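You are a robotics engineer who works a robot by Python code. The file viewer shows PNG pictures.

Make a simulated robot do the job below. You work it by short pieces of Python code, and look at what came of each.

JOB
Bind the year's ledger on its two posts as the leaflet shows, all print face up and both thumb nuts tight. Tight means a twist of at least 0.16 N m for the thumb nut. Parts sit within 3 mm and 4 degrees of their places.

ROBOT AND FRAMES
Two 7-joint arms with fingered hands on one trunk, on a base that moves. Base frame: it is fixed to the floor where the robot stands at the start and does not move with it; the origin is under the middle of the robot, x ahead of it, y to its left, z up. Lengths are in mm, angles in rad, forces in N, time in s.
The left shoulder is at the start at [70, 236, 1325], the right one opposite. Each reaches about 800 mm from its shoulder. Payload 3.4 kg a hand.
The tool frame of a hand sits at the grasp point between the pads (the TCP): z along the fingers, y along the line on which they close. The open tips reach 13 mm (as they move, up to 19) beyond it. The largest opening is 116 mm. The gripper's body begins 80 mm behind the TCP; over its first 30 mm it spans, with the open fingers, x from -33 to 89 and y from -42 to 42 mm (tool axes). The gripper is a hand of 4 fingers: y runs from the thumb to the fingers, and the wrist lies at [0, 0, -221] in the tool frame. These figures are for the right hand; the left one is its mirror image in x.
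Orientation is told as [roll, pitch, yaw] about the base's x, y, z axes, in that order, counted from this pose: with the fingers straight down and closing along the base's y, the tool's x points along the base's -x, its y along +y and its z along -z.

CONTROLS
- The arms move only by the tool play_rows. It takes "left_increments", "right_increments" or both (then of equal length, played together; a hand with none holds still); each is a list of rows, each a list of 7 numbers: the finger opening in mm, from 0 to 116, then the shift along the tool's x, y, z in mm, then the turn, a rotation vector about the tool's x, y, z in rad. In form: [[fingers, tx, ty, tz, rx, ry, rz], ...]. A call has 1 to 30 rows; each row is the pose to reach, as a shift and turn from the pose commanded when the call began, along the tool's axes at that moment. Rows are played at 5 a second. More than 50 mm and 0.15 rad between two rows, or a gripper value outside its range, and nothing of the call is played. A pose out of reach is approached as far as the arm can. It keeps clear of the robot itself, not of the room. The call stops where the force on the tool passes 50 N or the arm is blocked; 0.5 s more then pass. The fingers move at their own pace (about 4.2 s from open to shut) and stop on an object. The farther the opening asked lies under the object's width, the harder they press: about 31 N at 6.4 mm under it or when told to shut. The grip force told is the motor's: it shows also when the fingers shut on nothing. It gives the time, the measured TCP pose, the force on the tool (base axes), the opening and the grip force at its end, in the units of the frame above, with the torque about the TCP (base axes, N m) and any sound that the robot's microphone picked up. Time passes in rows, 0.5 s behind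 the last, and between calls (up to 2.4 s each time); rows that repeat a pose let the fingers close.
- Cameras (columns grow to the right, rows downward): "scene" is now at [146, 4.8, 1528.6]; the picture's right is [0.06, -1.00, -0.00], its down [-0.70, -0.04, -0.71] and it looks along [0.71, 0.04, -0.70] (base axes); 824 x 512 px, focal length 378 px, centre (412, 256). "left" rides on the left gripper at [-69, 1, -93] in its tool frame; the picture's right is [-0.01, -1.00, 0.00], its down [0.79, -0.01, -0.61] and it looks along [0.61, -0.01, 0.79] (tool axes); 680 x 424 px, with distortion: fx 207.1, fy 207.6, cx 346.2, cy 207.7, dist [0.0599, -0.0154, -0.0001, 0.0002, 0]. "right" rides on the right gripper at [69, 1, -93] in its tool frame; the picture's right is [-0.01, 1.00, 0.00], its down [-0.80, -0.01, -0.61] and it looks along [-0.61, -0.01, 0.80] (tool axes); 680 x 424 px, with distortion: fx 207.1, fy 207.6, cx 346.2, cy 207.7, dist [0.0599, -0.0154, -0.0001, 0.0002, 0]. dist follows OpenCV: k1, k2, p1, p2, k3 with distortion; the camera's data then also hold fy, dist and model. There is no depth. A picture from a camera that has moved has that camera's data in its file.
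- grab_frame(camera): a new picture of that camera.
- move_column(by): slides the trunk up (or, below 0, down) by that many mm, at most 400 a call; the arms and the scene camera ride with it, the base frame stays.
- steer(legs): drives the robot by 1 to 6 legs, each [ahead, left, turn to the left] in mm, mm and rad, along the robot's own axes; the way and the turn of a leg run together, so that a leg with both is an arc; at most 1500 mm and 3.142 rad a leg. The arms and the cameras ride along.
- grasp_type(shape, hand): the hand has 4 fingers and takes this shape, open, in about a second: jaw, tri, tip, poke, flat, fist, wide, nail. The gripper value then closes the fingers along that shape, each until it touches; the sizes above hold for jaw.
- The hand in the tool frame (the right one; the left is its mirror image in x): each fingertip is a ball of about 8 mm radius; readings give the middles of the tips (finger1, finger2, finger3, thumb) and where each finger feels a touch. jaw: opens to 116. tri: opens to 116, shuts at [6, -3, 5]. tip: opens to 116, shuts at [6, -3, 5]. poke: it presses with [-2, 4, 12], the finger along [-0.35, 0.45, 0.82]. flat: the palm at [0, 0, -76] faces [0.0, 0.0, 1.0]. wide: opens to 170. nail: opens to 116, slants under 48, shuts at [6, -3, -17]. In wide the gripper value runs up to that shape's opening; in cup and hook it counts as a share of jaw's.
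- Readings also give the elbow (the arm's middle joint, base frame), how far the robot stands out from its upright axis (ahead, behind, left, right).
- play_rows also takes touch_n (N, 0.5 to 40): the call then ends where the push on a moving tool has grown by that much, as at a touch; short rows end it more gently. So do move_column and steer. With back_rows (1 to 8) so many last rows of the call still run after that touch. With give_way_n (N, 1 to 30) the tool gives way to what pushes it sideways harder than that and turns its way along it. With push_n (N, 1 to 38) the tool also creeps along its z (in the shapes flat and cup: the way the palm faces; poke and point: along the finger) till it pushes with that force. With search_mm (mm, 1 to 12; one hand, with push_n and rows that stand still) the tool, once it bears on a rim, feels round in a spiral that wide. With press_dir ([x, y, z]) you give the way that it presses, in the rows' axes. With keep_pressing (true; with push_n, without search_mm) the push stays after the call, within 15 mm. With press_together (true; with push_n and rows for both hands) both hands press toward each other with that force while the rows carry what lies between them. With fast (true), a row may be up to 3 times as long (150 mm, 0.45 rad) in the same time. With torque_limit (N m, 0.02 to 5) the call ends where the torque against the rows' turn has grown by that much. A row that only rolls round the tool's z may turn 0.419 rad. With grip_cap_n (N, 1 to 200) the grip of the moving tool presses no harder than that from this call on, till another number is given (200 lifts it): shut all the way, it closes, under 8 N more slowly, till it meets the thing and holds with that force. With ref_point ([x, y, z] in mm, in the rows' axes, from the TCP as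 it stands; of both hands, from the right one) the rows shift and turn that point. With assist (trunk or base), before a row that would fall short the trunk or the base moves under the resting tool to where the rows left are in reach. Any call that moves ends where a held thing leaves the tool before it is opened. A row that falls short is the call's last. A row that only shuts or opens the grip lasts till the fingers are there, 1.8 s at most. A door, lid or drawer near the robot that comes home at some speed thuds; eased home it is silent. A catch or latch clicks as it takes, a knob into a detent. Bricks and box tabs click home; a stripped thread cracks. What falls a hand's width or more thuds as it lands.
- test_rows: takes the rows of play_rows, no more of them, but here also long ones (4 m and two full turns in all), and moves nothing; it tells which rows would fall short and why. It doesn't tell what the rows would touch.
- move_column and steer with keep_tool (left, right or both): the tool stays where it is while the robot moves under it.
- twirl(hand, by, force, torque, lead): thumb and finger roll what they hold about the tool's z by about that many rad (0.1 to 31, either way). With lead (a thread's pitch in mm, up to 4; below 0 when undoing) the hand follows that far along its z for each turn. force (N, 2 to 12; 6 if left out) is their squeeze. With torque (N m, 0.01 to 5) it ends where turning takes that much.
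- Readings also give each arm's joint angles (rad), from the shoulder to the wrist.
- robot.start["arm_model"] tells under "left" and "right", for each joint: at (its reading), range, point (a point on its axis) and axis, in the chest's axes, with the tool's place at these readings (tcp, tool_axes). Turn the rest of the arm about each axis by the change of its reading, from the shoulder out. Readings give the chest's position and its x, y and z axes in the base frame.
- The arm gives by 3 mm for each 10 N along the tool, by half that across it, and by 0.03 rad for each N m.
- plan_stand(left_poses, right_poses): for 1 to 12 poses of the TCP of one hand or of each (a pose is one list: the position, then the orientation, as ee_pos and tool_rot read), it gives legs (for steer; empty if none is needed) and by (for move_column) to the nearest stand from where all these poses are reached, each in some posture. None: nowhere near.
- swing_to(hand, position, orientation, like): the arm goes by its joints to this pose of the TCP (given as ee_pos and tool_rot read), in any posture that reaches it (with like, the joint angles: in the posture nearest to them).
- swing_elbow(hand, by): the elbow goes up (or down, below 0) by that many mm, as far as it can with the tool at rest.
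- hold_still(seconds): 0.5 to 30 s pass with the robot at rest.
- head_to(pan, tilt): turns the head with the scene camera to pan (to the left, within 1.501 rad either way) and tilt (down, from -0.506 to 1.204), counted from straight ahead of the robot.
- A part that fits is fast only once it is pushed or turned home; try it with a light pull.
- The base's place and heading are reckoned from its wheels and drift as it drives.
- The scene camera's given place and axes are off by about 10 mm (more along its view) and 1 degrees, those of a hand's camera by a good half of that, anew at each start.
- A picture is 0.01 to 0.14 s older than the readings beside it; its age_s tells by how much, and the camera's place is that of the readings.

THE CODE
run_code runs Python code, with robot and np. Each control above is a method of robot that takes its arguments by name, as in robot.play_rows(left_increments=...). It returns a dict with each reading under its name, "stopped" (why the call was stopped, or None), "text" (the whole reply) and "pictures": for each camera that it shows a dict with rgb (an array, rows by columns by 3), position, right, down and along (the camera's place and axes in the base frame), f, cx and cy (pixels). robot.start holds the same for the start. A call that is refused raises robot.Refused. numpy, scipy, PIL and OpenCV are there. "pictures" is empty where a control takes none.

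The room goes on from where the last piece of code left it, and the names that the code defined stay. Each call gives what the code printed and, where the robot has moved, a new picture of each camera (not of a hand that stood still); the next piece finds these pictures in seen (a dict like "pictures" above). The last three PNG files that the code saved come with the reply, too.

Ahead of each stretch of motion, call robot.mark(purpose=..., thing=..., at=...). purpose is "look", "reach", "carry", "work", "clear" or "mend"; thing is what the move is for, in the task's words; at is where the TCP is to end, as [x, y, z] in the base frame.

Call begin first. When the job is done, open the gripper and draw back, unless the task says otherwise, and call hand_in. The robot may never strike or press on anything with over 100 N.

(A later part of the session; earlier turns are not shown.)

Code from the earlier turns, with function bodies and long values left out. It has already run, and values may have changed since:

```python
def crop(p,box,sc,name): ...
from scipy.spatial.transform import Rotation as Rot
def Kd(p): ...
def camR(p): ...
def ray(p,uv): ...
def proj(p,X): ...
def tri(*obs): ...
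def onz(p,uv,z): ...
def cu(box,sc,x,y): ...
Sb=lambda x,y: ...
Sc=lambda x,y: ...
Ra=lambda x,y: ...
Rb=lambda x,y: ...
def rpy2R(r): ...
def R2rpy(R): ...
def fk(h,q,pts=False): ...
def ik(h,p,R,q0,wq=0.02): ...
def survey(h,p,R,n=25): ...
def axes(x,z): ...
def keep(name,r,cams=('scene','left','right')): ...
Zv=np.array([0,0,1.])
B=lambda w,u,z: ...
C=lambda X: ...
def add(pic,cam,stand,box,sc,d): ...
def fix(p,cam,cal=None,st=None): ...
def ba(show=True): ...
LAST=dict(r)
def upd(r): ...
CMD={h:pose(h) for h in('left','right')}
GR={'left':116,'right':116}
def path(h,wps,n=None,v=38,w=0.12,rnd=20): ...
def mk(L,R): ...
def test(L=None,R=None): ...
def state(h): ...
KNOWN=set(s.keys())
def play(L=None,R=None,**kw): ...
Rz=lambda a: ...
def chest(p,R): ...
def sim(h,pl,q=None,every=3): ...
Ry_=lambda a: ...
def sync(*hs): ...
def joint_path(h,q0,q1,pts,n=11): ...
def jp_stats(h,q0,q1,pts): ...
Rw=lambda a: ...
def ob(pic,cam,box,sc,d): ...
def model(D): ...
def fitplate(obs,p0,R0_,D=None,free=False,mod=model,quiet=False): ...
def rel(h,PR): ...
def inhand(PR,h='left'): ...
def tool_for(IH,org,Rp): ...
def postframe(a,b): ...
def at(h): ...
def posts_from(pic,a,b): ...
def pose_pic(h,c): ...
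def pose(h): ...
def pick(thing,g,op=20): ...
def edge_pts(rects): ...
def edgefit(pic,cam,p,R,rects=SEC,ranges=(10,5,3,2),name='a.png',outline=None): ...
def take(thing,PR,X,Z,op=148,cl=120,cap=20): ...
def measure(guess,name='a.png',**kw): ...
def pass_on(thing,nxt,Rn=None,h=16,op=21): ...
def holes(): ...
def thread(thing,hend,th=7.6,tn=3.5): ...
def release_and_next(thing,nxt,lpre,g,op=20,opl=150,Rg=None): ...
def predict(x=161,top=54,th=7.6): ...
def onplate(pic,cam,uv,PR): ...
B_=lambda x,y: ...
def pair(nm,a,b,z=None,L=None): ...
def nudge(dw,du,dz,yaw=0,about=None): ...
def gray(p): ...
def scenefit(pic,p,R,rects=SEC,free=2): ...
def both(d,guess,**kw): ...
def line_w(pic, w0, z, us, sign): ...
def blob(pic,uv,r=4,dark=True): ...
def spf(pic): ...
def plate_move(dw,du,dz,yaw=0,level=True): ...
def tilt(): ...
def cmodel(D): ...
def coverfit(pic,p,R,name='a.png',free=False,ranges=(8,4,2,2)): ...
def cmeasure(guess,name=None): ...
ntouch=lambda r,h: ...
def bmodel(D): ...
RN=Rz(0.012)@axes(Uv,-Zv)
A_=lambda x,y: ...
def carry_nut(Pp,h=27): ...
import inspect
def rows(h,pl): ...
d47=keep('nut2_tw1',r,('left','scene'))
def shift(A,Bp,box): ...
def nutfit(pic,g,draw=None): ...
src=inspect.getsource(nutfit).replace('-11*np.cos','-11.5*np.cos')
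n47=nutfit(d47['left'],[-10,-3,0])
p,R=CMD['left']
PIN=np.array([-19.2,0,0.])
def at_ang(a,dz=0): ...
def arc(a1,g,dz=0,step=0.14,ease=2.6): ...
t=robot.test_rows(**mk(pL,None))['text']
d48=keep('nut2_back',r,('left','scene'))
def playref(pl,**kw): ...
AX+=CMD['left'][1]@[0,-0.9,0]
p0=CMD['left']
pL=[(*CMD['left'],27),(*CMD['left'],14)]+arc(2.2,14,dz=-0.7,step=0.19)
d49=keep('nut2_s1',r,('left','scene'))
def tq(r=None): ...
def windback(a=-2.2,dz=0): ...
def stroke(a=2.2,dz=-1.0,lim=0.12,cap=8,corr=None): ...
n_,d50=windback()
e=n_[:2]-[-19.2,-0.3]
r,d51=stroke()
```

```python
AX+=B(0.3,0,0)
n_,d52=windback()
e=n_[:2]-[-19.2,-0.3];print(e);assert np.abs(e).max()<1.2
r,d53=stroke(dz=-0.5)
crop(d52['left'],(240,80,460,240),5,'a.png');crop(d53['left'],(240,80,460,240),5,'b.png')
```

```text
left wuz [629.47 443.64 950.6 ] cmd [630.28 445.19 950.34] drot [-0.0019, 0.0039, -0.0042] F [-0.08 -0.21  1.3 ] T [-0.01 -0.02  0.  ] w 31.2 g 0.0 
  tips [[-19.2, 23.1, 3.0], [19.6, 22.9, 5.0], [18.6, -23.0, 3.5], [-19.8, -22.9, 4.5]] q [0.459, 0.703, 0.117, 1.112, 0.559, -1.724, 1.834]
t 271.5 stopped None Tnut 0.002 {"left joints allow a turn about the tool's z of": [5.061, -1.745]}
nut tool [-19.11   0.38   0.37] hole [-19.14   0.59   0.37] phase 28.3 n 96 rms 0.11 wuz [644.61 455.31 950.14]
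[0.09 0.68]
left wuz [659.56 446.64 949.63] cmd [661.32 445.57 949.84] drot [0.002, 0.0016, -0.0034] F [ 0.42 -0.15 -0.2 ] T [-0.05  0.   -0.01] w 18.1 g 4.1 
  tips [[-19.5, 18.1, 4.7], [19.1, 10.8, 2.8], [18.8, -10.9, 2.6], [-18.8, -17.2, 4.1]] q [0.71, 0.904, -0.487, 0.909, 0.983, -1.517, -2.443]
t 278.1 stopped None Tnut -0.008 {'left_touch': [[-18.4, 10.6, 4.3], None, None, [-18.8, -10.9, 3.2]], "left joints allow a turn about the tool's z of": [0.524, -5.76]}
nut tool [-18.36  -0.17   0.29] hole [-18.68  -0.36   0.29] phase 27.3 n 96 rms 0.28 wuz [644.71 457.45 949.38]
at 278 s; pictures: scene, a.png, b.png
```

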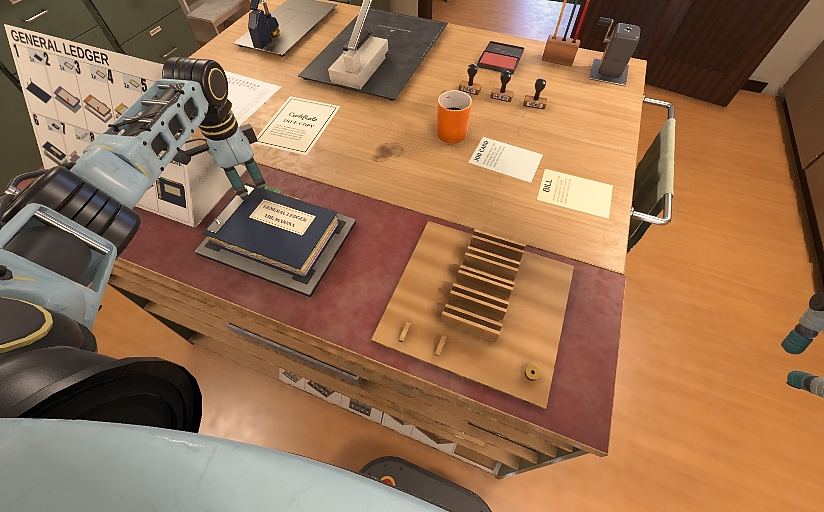

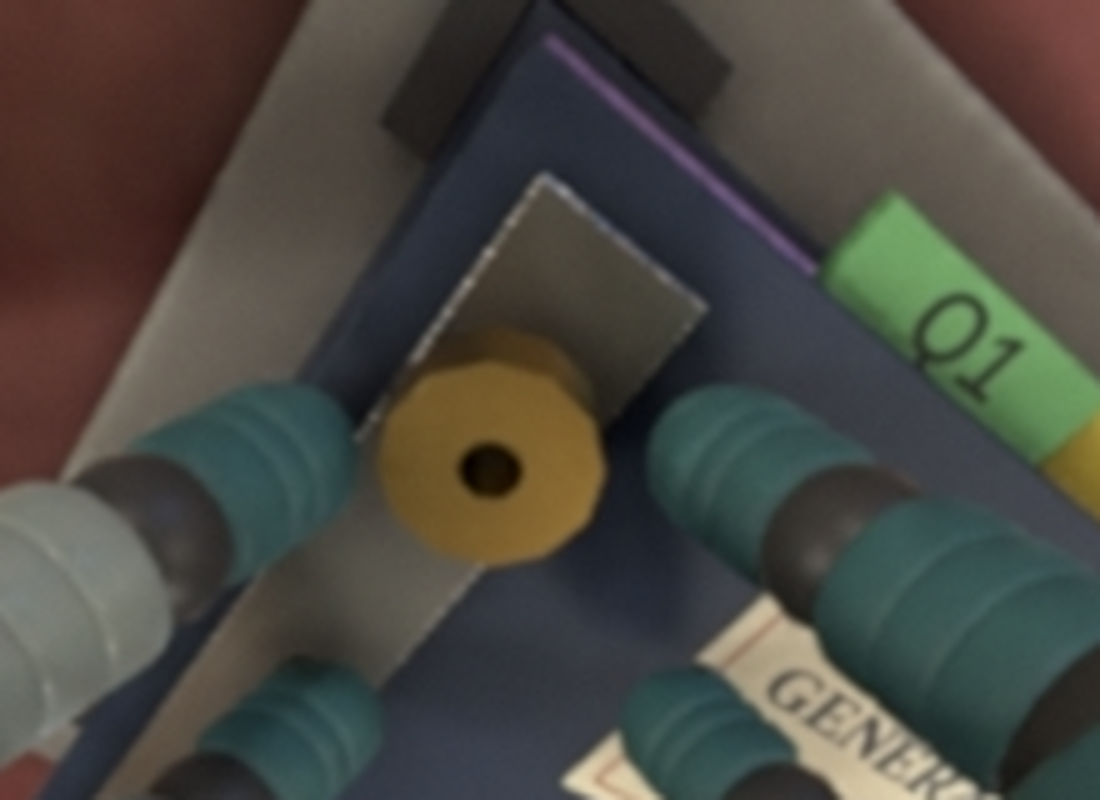

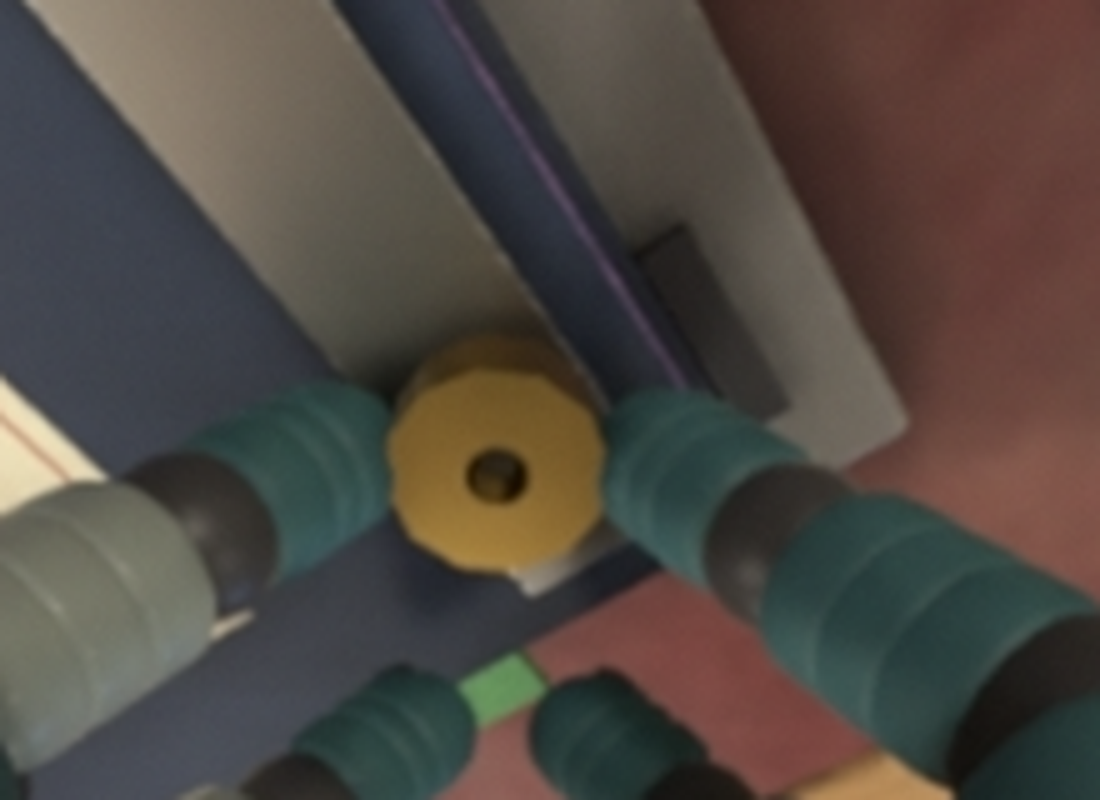

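```python
n_,d54=windback()
e=n_[:2]-[-19.2,-0.3];print(e);assert np.abs(e).max()<1.4
r,d55=stroke(dz=-0.5,cap=12)
crop(d54['left'],(240,80,460,240),5,'a.png');crop(d55['left'],(240,80,460,240),5,'b.png')
```

```text
left wuz [629.54 445.63 950.23] cmd [630.28 445.19 949.84] drot [-0.0011, 0.0033, -0.0058] F [-0.36 -0.35 -0.5 ] T [-0.02 -0.02  0.01] w 30.7 g 0.0 
  tips [[-19.3, 22.4, 3.9], [18.9, 23.2, 4.4], [19.3, -22.6, 4.3], [-19.0, -22.8, 4.7]] q [0.456, 0.707, 0.115, 1.11, 0.564, -1.719, 1.833]
t 283.1 stopped None Tnut 0.011 {"left joints allow a turn about the tool's z of": [5.061, -1.745]}
nut tool [-19.17  -0.78   0.43] hole [-19.05  -0.43   0.43] phase 25.2 n 92 rms 0.10 wuz [645.42 456.38 949.74]
[ 0.03 -0.48]
left wuz [660.57 443.77 948.88] cmd [661.32 445.57 949.34] drot [0.003, 0.0055, -0.0027] F [ 2.17 -0.44  0.  ] T [ 0.03 -0.03 -0.02] w 17.0 g 11.9 
  tips [[-19.2, 16.9, 4.1], [19.1, 6.0, 0.3], [18.5, -6.1, 0.8], [-18.3, -16.7, 4.5]] q [0.717, 0.897, -0.49, 0.899, 0.976, -1.515, -2.443]
t 289.8 stopped None Tnut -0.003 {'left_touch': [[-19.9, 11.8, 4.0], None, None, [-19.8, -11.5, 3.7]], "left joints allow a turn about the tool's z of": [0.524, -5.76]}
nut tool [-19.6   -0.23   0.6 ] hole [-19.62  -0.29   0.6 ] phase 19.5 n 94 rms 0.55 wuz [644.75 455.35 948.4 ]
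at 290 s; pictures: scene, a.png, b.png
```

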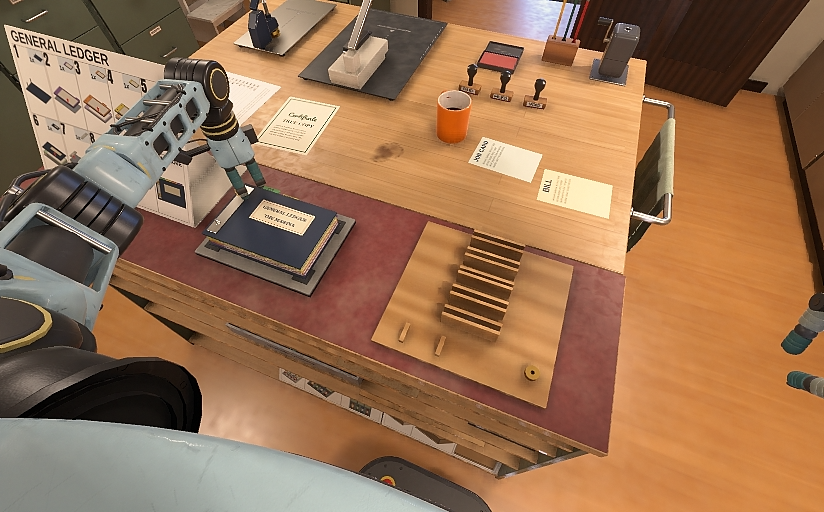

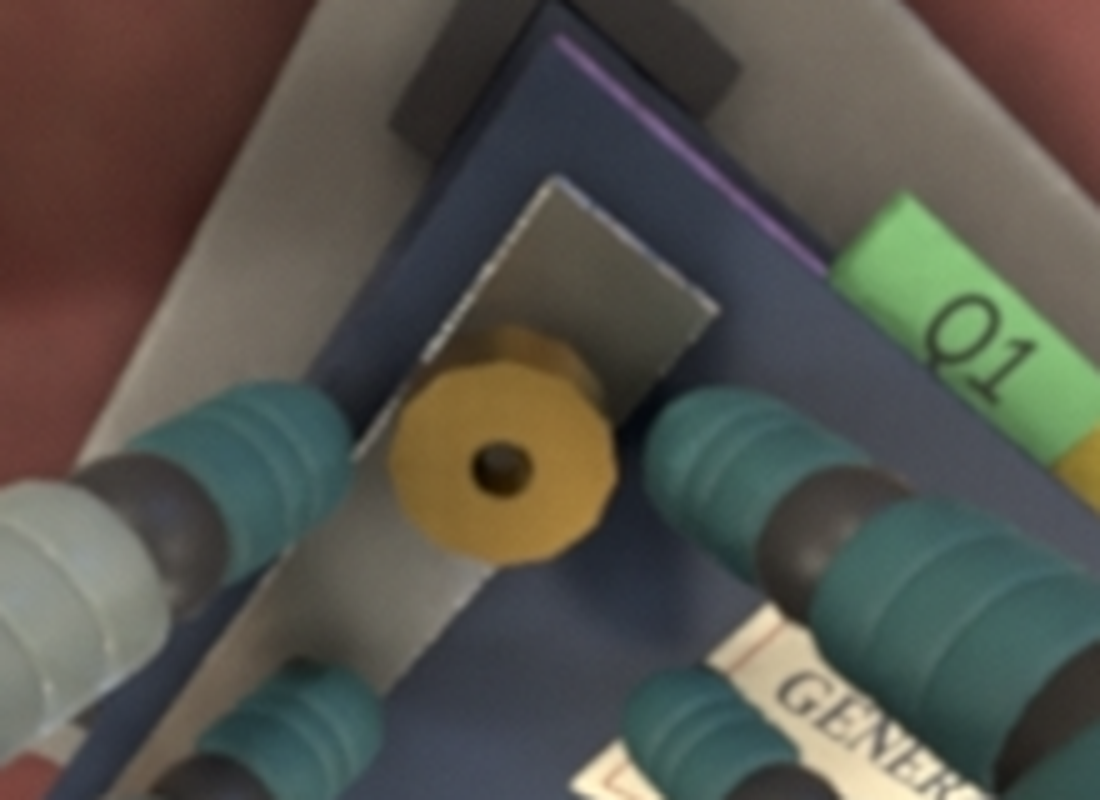

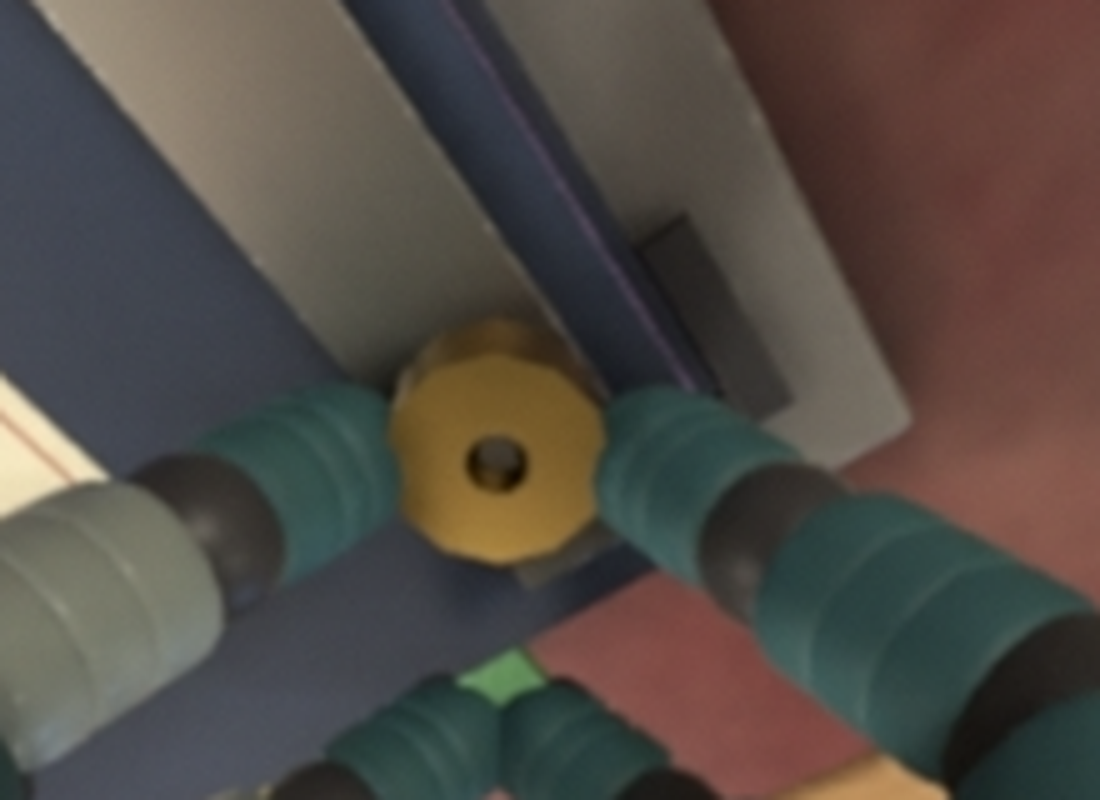

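```python
n_,d56=windback()
e=n_[:2]-[-19.2,-0.3];print(e);assert np.abs(e).max()<1.4
r,d57=stroke(dz=-0.4,cap=12)
crop(d56['left'],(240,80,460,240),5,'a.png');crop(d57['left'],(240,80,460,240),5,'b.png')
```

```text
left wuz [629.29 445.13 950.  ] cmd [630.28 445.19 949.34] drot [-0.0021, 0.0038, -0.0045] F [-0.1  -0.82  0.6 ] T [-0.01 -0.01  0.02] w 31.4 g 0.0 
  tips [[-18.9, 22.8, 4.0], [19.2, 23.2, 4.1], [19.3, -23.1, 4.0], [-20.2, -22.7, 3.9]] q [0.452, 0.714, 0.103, 1.108, 0.579, -1.714, 1.84]
t 294.8 stopped None Tnut 0.031 {"left joints allow a turn about the tool's z of": [5.061, -1.745]}
nut tool [-19.23  -0.39  -0.05] hole [-18.79  -0.12  -0.05] phase 17.7 n 95 rms 0.10 wuz [644.98 456.26 949.97]
[-0.03 -0.09]
left wuz [660.79 445.68 948.67] cmd [661.32 445.57 948.94] drot [-0.0019, 0.0042, -0.0022] F [1.62 0.8  0.5 ] T [-0.04  0.01  0.  ] w 18.1 g 12.2 
  tips [[-19.0, 16.0, 4.7], [18.5, 5.6, 0.1], [19.5, -6.5, 0.1], [-18.2, -16.3, 4.0]] q [0.717, 0.901, -0.496, 0.897, 0.986, -1.513, -2.447]
t 301.7 stopped None Tnut 0.030 {'left_touch': [[-19.5, 10.3, 3.5], None, None, [-18.1, -10.9, 3.7]], "left joints allow a turn about the tool's z of": [0.524, -5.76]}
nut tool [-18.57  -0.36   0.45] hole [-18.31  -0.37   0.45] phase 8.8 n 96 rms 0.67 wuz [645.88 456.75 948.26]
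at 302 s; pictures: scene, a.png, b.png
```

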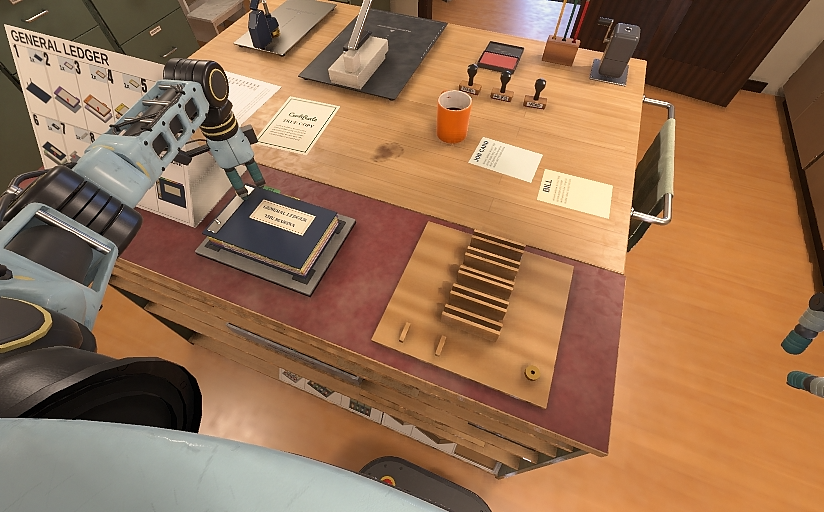

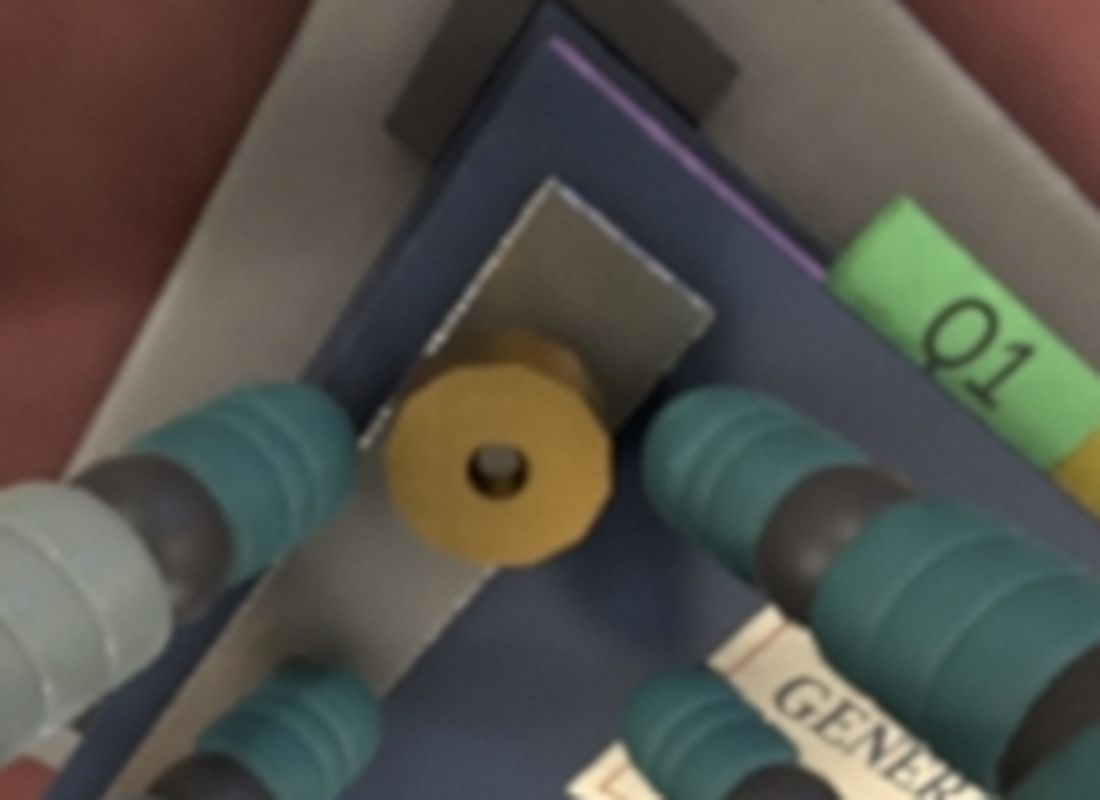

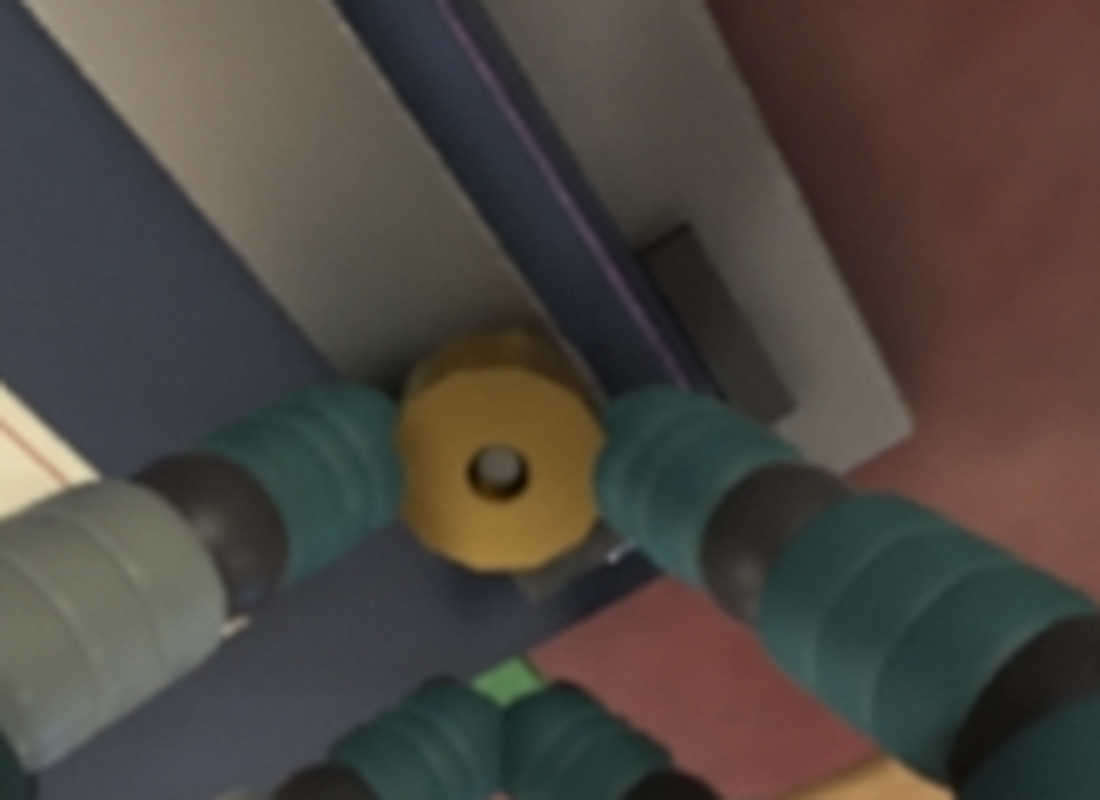

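```python
n_,d58=windback()
e=n_[:2]-[-19.2,-0.3];print(e);assert np.abs(e).max()<1.4
r,d59=stroke(dz=-0.3,cap=12)
crop(d58['left'],(240,80,460,240),5,'a.png');crop(d59['left'],(240,80,460,240),5,'b.png')
```

```text
left wuz [629.02 445.37 949.18] cmd [630.28 445.19 948.94] drot [0.0058, 0.0046, -0.0034] F [-0.18  0.68  1.3 ] T [-0.01  0.04 -0.06] w 31.2 g 0.1 
  tips [[-19.2, 22.8, 4.1], [19.2, 23.1, 4.9], [18.9, -22.9, 3.7], [-18.5, -22.9, 3.8]] q [0.45, 0.714, 0.098, 1.114, 0.576, -1.712, 1.847]
t 306.7 stopped None Tnut -0.073 {'left_touch': [None, [19.6, 25.4, 14.2], None, None], "left joints allow a turn about the tool's z of": [5.061, -1.745]}
nut tool [-19.62  -0.14   0.33] hole [-18.86   0.12   0.33] phase 6.4 n 94 rms 0.11 wuz [644.87 456.94 948.82]
[-0.42  0.16]
angle -0.6478575572680569
left wuz [631.47 476.39 947.99] cmd [633.89 471.85 948.94] drot [0.0096, 0.0061, 0.0] F [-2.95  6.9  -0.3 ] T [-0.01 -0.01  0.  ] w 16.6 g 10.1 
  tips [[-18.9, 14.9, 3.2], [18.9, 4.5, 1.4], [20.5, -7.1, 1.3], [-18.3, -15.9, 3.5]] q [0.557, 0.857, -0.148, 0.946, 0.784, -1.593, 0.291]
t 310.2 stopped stopped in row 13 (left hand): the torque grew by the amount asked; the commanded pose is now the measured one Tnut -0.036 {'left_touch': [[-20.5, 10.2, 4.2], None, None, [-19.5, -11.1, 3.3]], "left joints allow a turn about the tool's z of": [3.316, -3.142]}
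nut tool [-23.66  -0.81  -0.6 ] hole [-23.16  -0.85  -0.6 ] phase 20.8 n 96 rms 0.56 wuz [645.34 457.19 948.32]
at 310 s; pictures: scene, left, a.png, b.png
```

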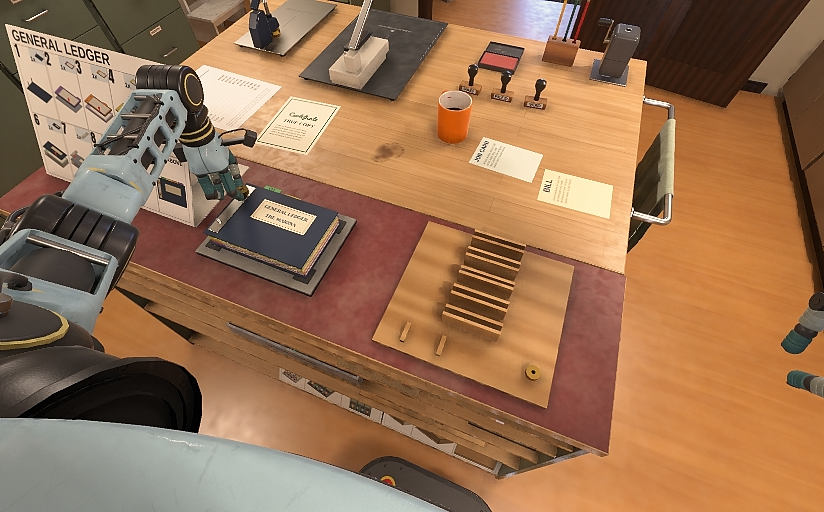

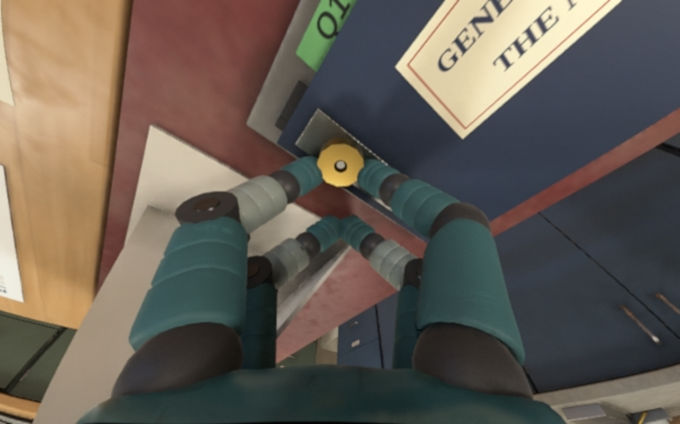

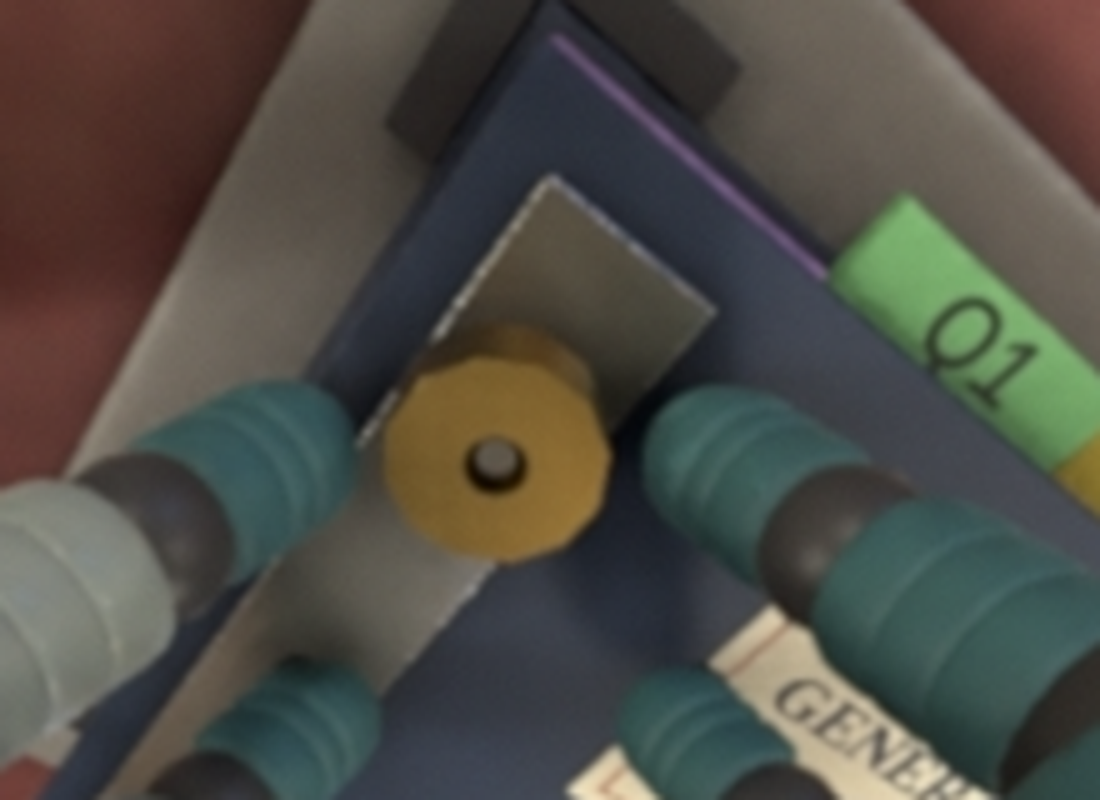

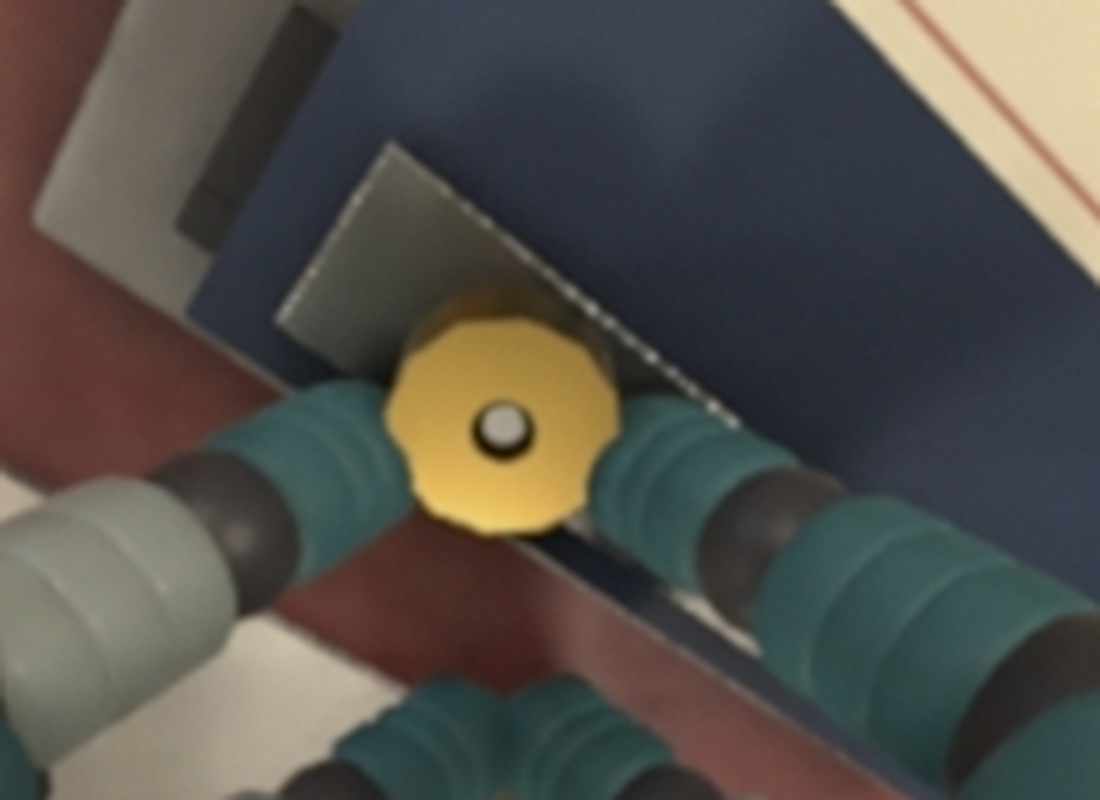

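```python
sync('left');p,R=CMD['left'];AX=p+R@[-23.0,-0.5,-1.4]
pL=[(p,R,30)]+path('left',[(*at_ang(-0.65),30)],n=3);pL=[(a,b,30) for a,b,_ in pL]
robot.mark(purpose='mend',thing='thumb nut',at=pL[-1][0].tolist())
r=playref(pL)
d60=keep('recentre',r,('left','scene'));n_=nutfit(d60['left'],[-19,0,1])
crop(d60['left'],(240,80,460,240),5,'a.png')
```

```text
left wuz [634.63 469.75 950.03] cmd [633.38 473.04 949.13] drot [-0.0018, 0.0009, 0.0171] F [-0.25 -0.43  0.3 ] T [-0.01 -0.03 -0.01] w 30.3 g 0.0 
  tips [[-19.5, 22.8, 5.1], [19.3, 22.1, 3.9], [19.0, -22.5, 4.3], [-17.4, -22.7, 4.8]] q [0.55, 0.855, -0.136, 0.958, 0.791, -1.599, 0.316]
t 312.8 stopped None Tnut -0.001 {"left joints allow a turn about the tool's z of": [3.316, -3.142]}
nut tool [-18.13  -0.15   1.9 ] hole [-17.71  -0.33   1.9 ] phase 21.4 n 96 rms 0.12 wuz [645.9  455.55 948.15]
at 313 s; pictures: scene, left, a.png
```

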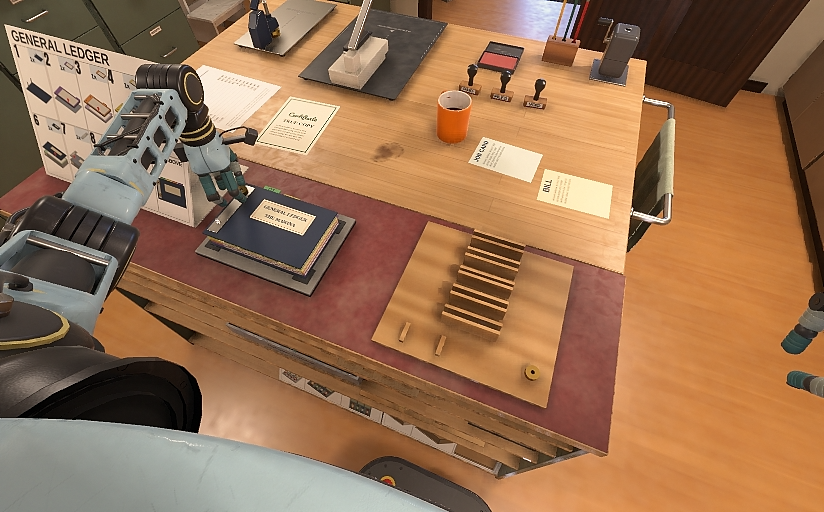

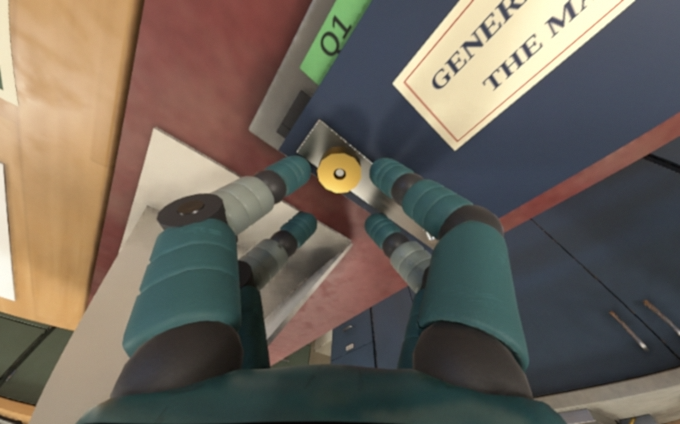

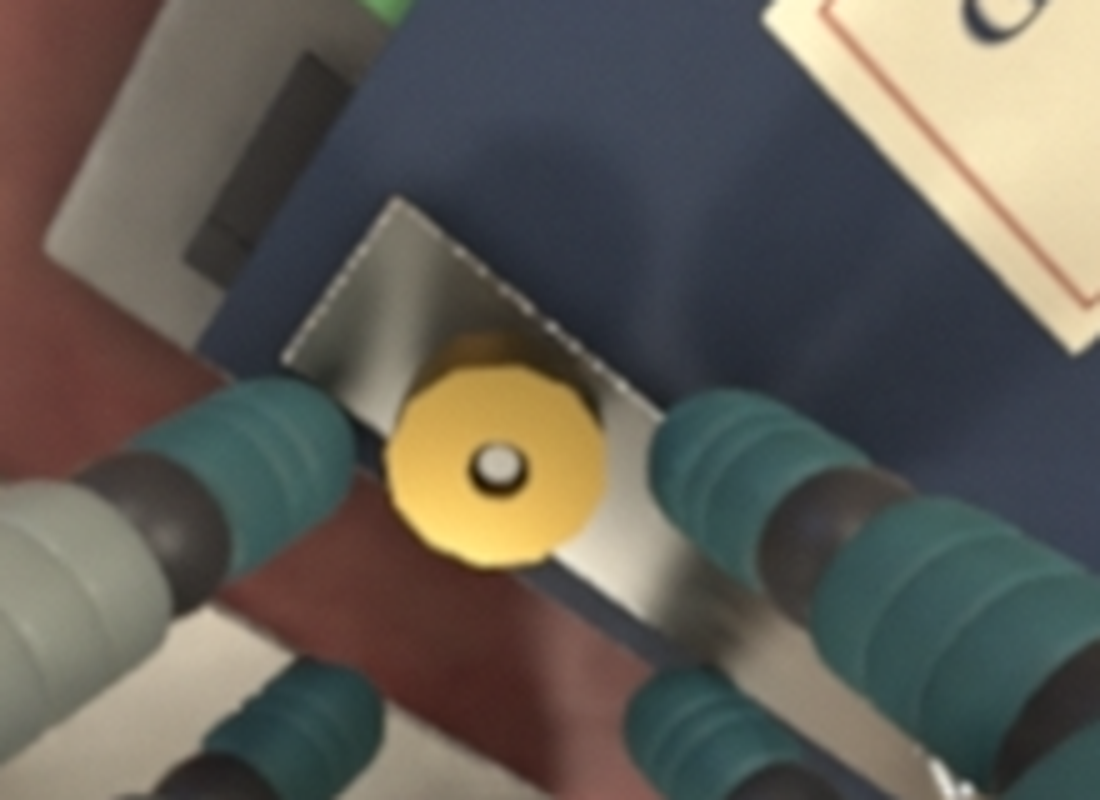

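```python
def ang():
    x=RN.T@CMD['left'][1][:,0];return np.arctan2(x[1],x[0])
sync('left');p,R=CMD['left'];AX=p+R@[-18.5,0.1,0.3]
p0=CMD['left'];CMD['left']=at_ang(ang())
pL=[(*CMD['left'],27),(*CMD['left'],14)]+arc(2.3,14,dz=0,step=0.125);CMD['left']=p0
robot.mark(purpose='work',thing='thumb nut',at=pL[-1][0].tolist())
r=playref(pL,torque_limit=0.15,grip_cap_n=16)
d61=keep('s7',r,('left','scene'));n_=nutfit(d61['left'],[-19,0,1])
crop(d61['left'],(240,80,460,240),5,'a.png')
```

```text
left wuz [660.52 441.08 949.35] cmd [660.8  442.8  949.75] drot [-0.003, -0.002, -0.003] F [ 3.89 -0.54 -0.3 ] T [-0.01 -0.02  0.05] w 16.4 g 11.9 
  tips [[-19.4, 16.5, 4.6], [19.5, 5.9, 0.9], [19.4, -6.0, 0.4], [-19.3, -17.0, 4.1]] q [0.702, 0.913, -0.496, 0.929, 1.0, -1.51, -2.529]
t 319.6 stopped None Tnut 0.091 {'left_touch': [[-19.3, 11.2, 4.2], None, None, [-19.8, -11.7, 3.8]], "left joints allow a turn about the tool's z of": [0.524, -5.934]}
nut tool [-20.7   -0.44   1.82] hole [-20.32  -0.47   1.82] phase 6.1 n 96 rms 0.88 wuz [645.26 455.06 947.45]
at 320 s; pictures: scene, left, a.png
```

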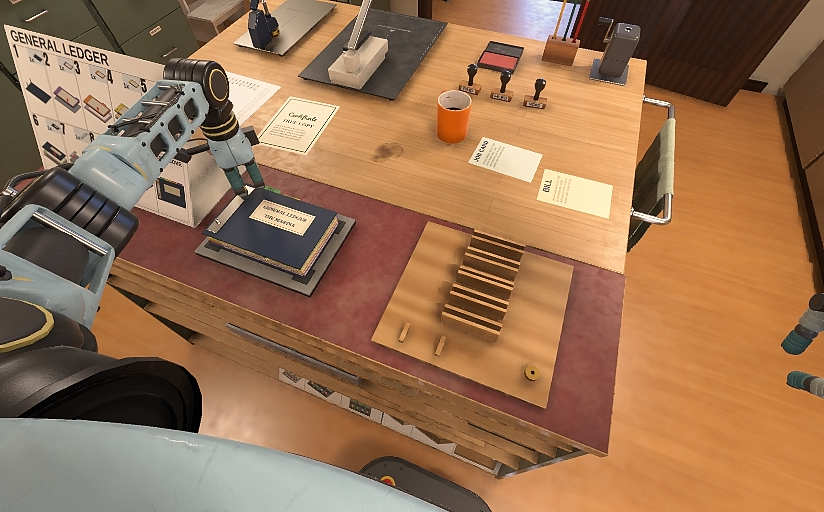

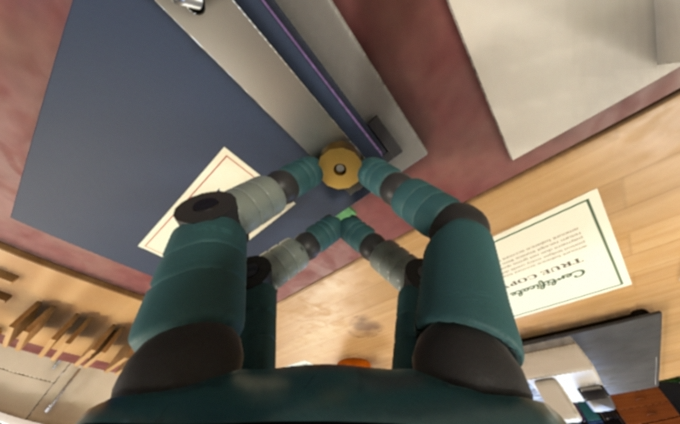

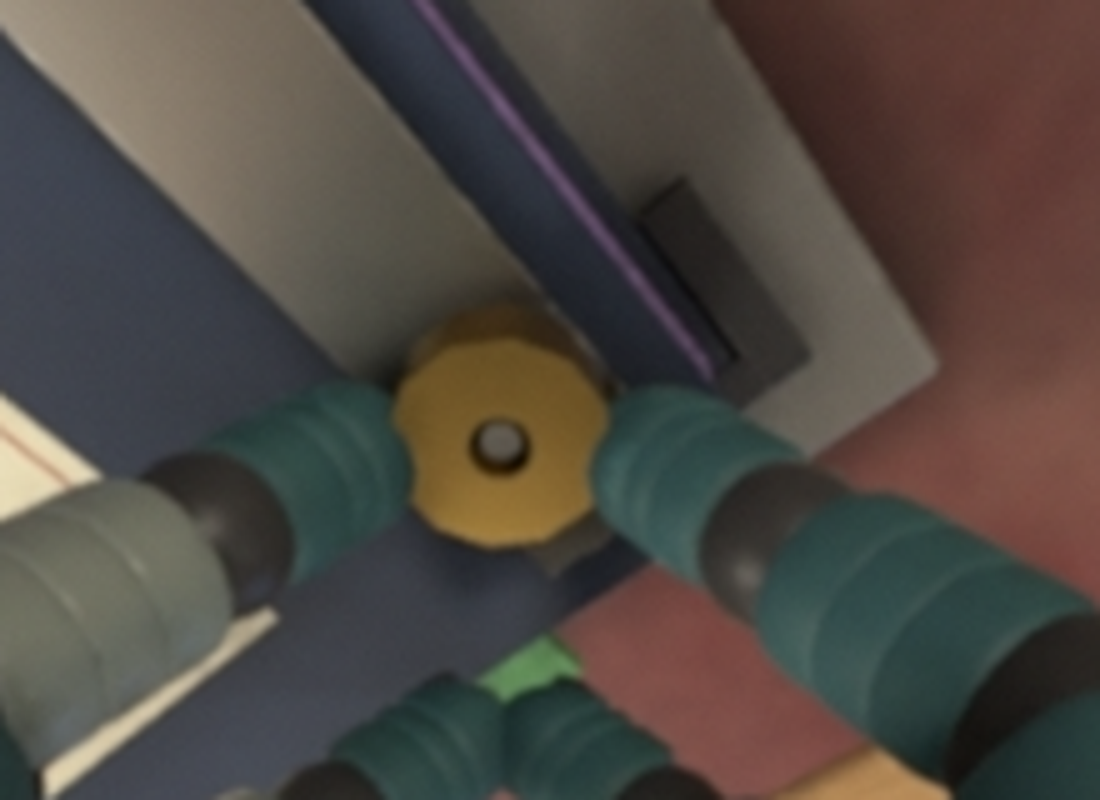

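```python
n_,d62=windback(a=-0.66)
crop(d62['left'],(300,130,380,210),10,'a.png');crop(d60['left'],(300,130,380,210),10,'b.png')
```

```text
left wuz [635.04 469.24 949.23] cmd [634.38 470.45 949.75] drot [-0.0003, -0.0041, -0.0009] F [ 0.   0.  -0.5] T [ 0.03 -0.02 -0.03] w 30.3 g 0.0 
  tips [[-19.1, 23.2, 4.0], [18.3, 23.1, 3.9], [18.8, -22.8, 4.3], [-18.3, -22.8, 4.9]] q [0.548, 0.848, -0.131, 0.958, 0.78, -1.597, 0.307]
t 323.7 stopped None Tnut -0.030 {"left joints allow a turn about the tool's z of": [3.316, -3.142]}
nut tool [-17.38  -0.45   1.58] hole [-16.98  -0.67   1.58] phase 8.5 n 96 rms 0.14 wuz [645.5  455.35 947.69]
at 324 s; pictures: scene, left, a.png, b.png
```

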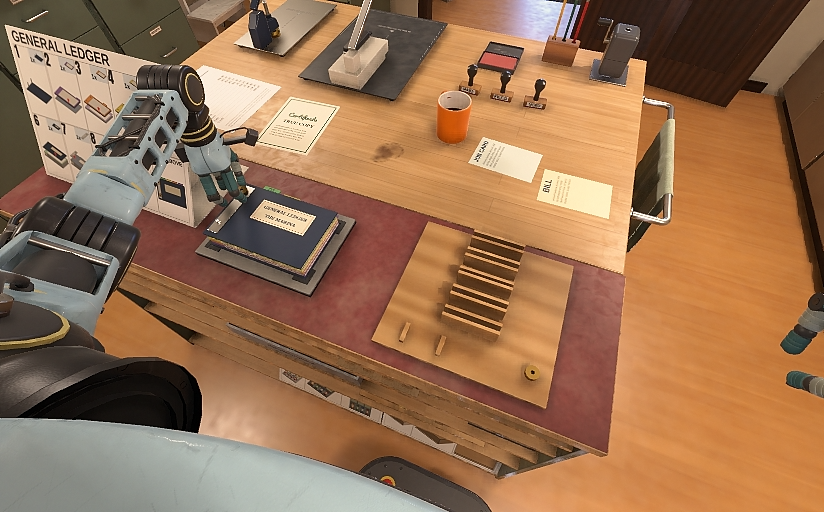

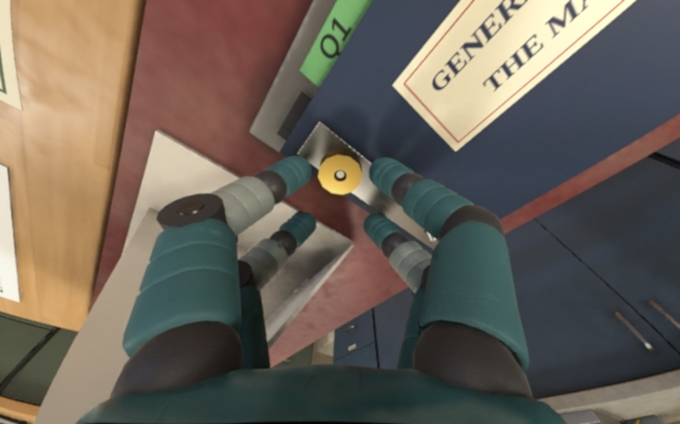

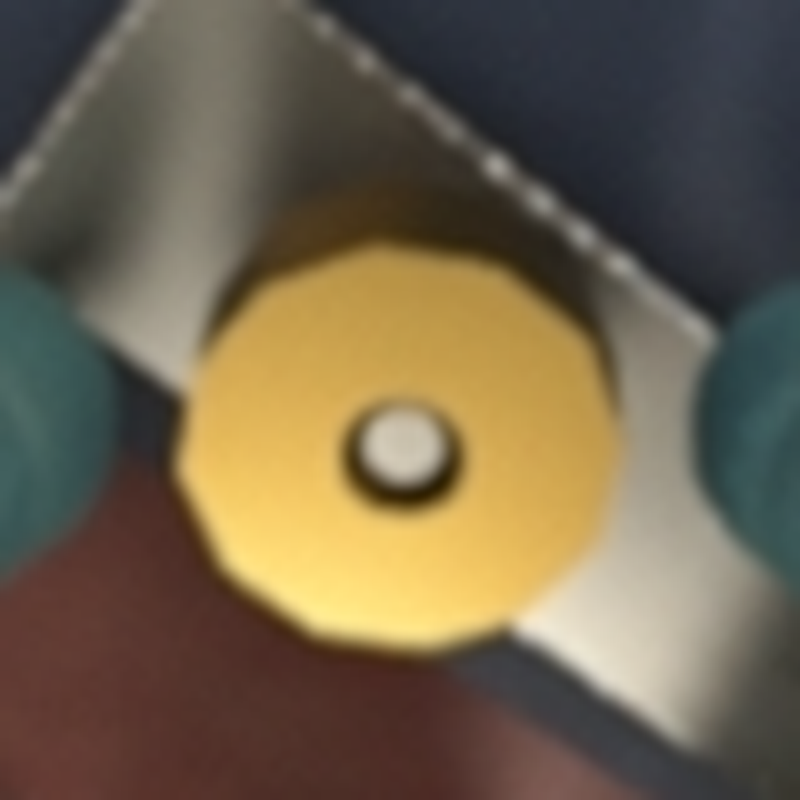

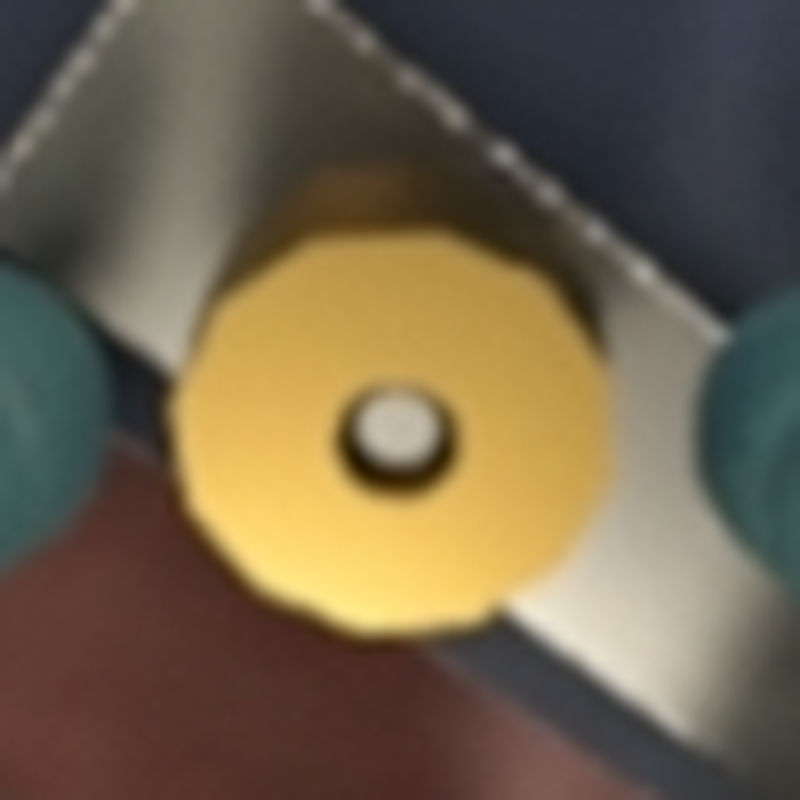

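```python
p0=CMD['left'];AX+=p0[1]@[1.4,-0.15,0];CMD['left']=at_ang(ang())
pL=[(*CMD['left'],27),(*CMD['left'],6)]+arc(1.5,6,dz=0,step=0.085);CMD['left']=p0;print(len(pL))
robot.mark(purpose='work',thing='thumb nut',at=pL[-1][0].tolist())
r=playref(pL,torque_limit=0.24,grip_cap_n=26)
d63=keep('s8',r,('left','scene'));n_=nutfit(d63['left'],[-19,0,1])
crop(d63['left'],(240,80,460,240),5,'a.png')
```

```text
30
angle -0.24402245978633502
left wuz [641.03 473.7  949.07] cmd [640.48 475.   949.75] drot [-0.0003, -0.0009, 0.0] F [ 1.47 -0.53  0.6 ] T [-0.01 -0.07  0.2 ] w 19.3 g 25.6 
  tips [[-18.7, 15.6, 4.4], [19.8, 4.5, 0.6], [19.1, -6.1, 0.2], [-18.8, -16.4, 2.9]] q [0.611, 0.859, -0.202, 0.888, 0.808, -1.567, -0.12]
t 326.9 stopped stopped in row 9 (left hand): the torque grew by the amount asked; the commanded pose is now the measured one Tnut 0.175 {'left_touch': [[-19.4, 10.6, 3.8], None, None, [-18.7, -10.9, 2.7]], "left joints allow a turn about the tool's z of": [2.967, -3.316]}
nut tool [-19.28  -0.3    0.55] hole [-18.8    0.03   0.55] phase 25.1 n 81 rms 0.74 wuz [645.63 454.97 948.53]
at 327 s; pictures: scene, left, a.png
```

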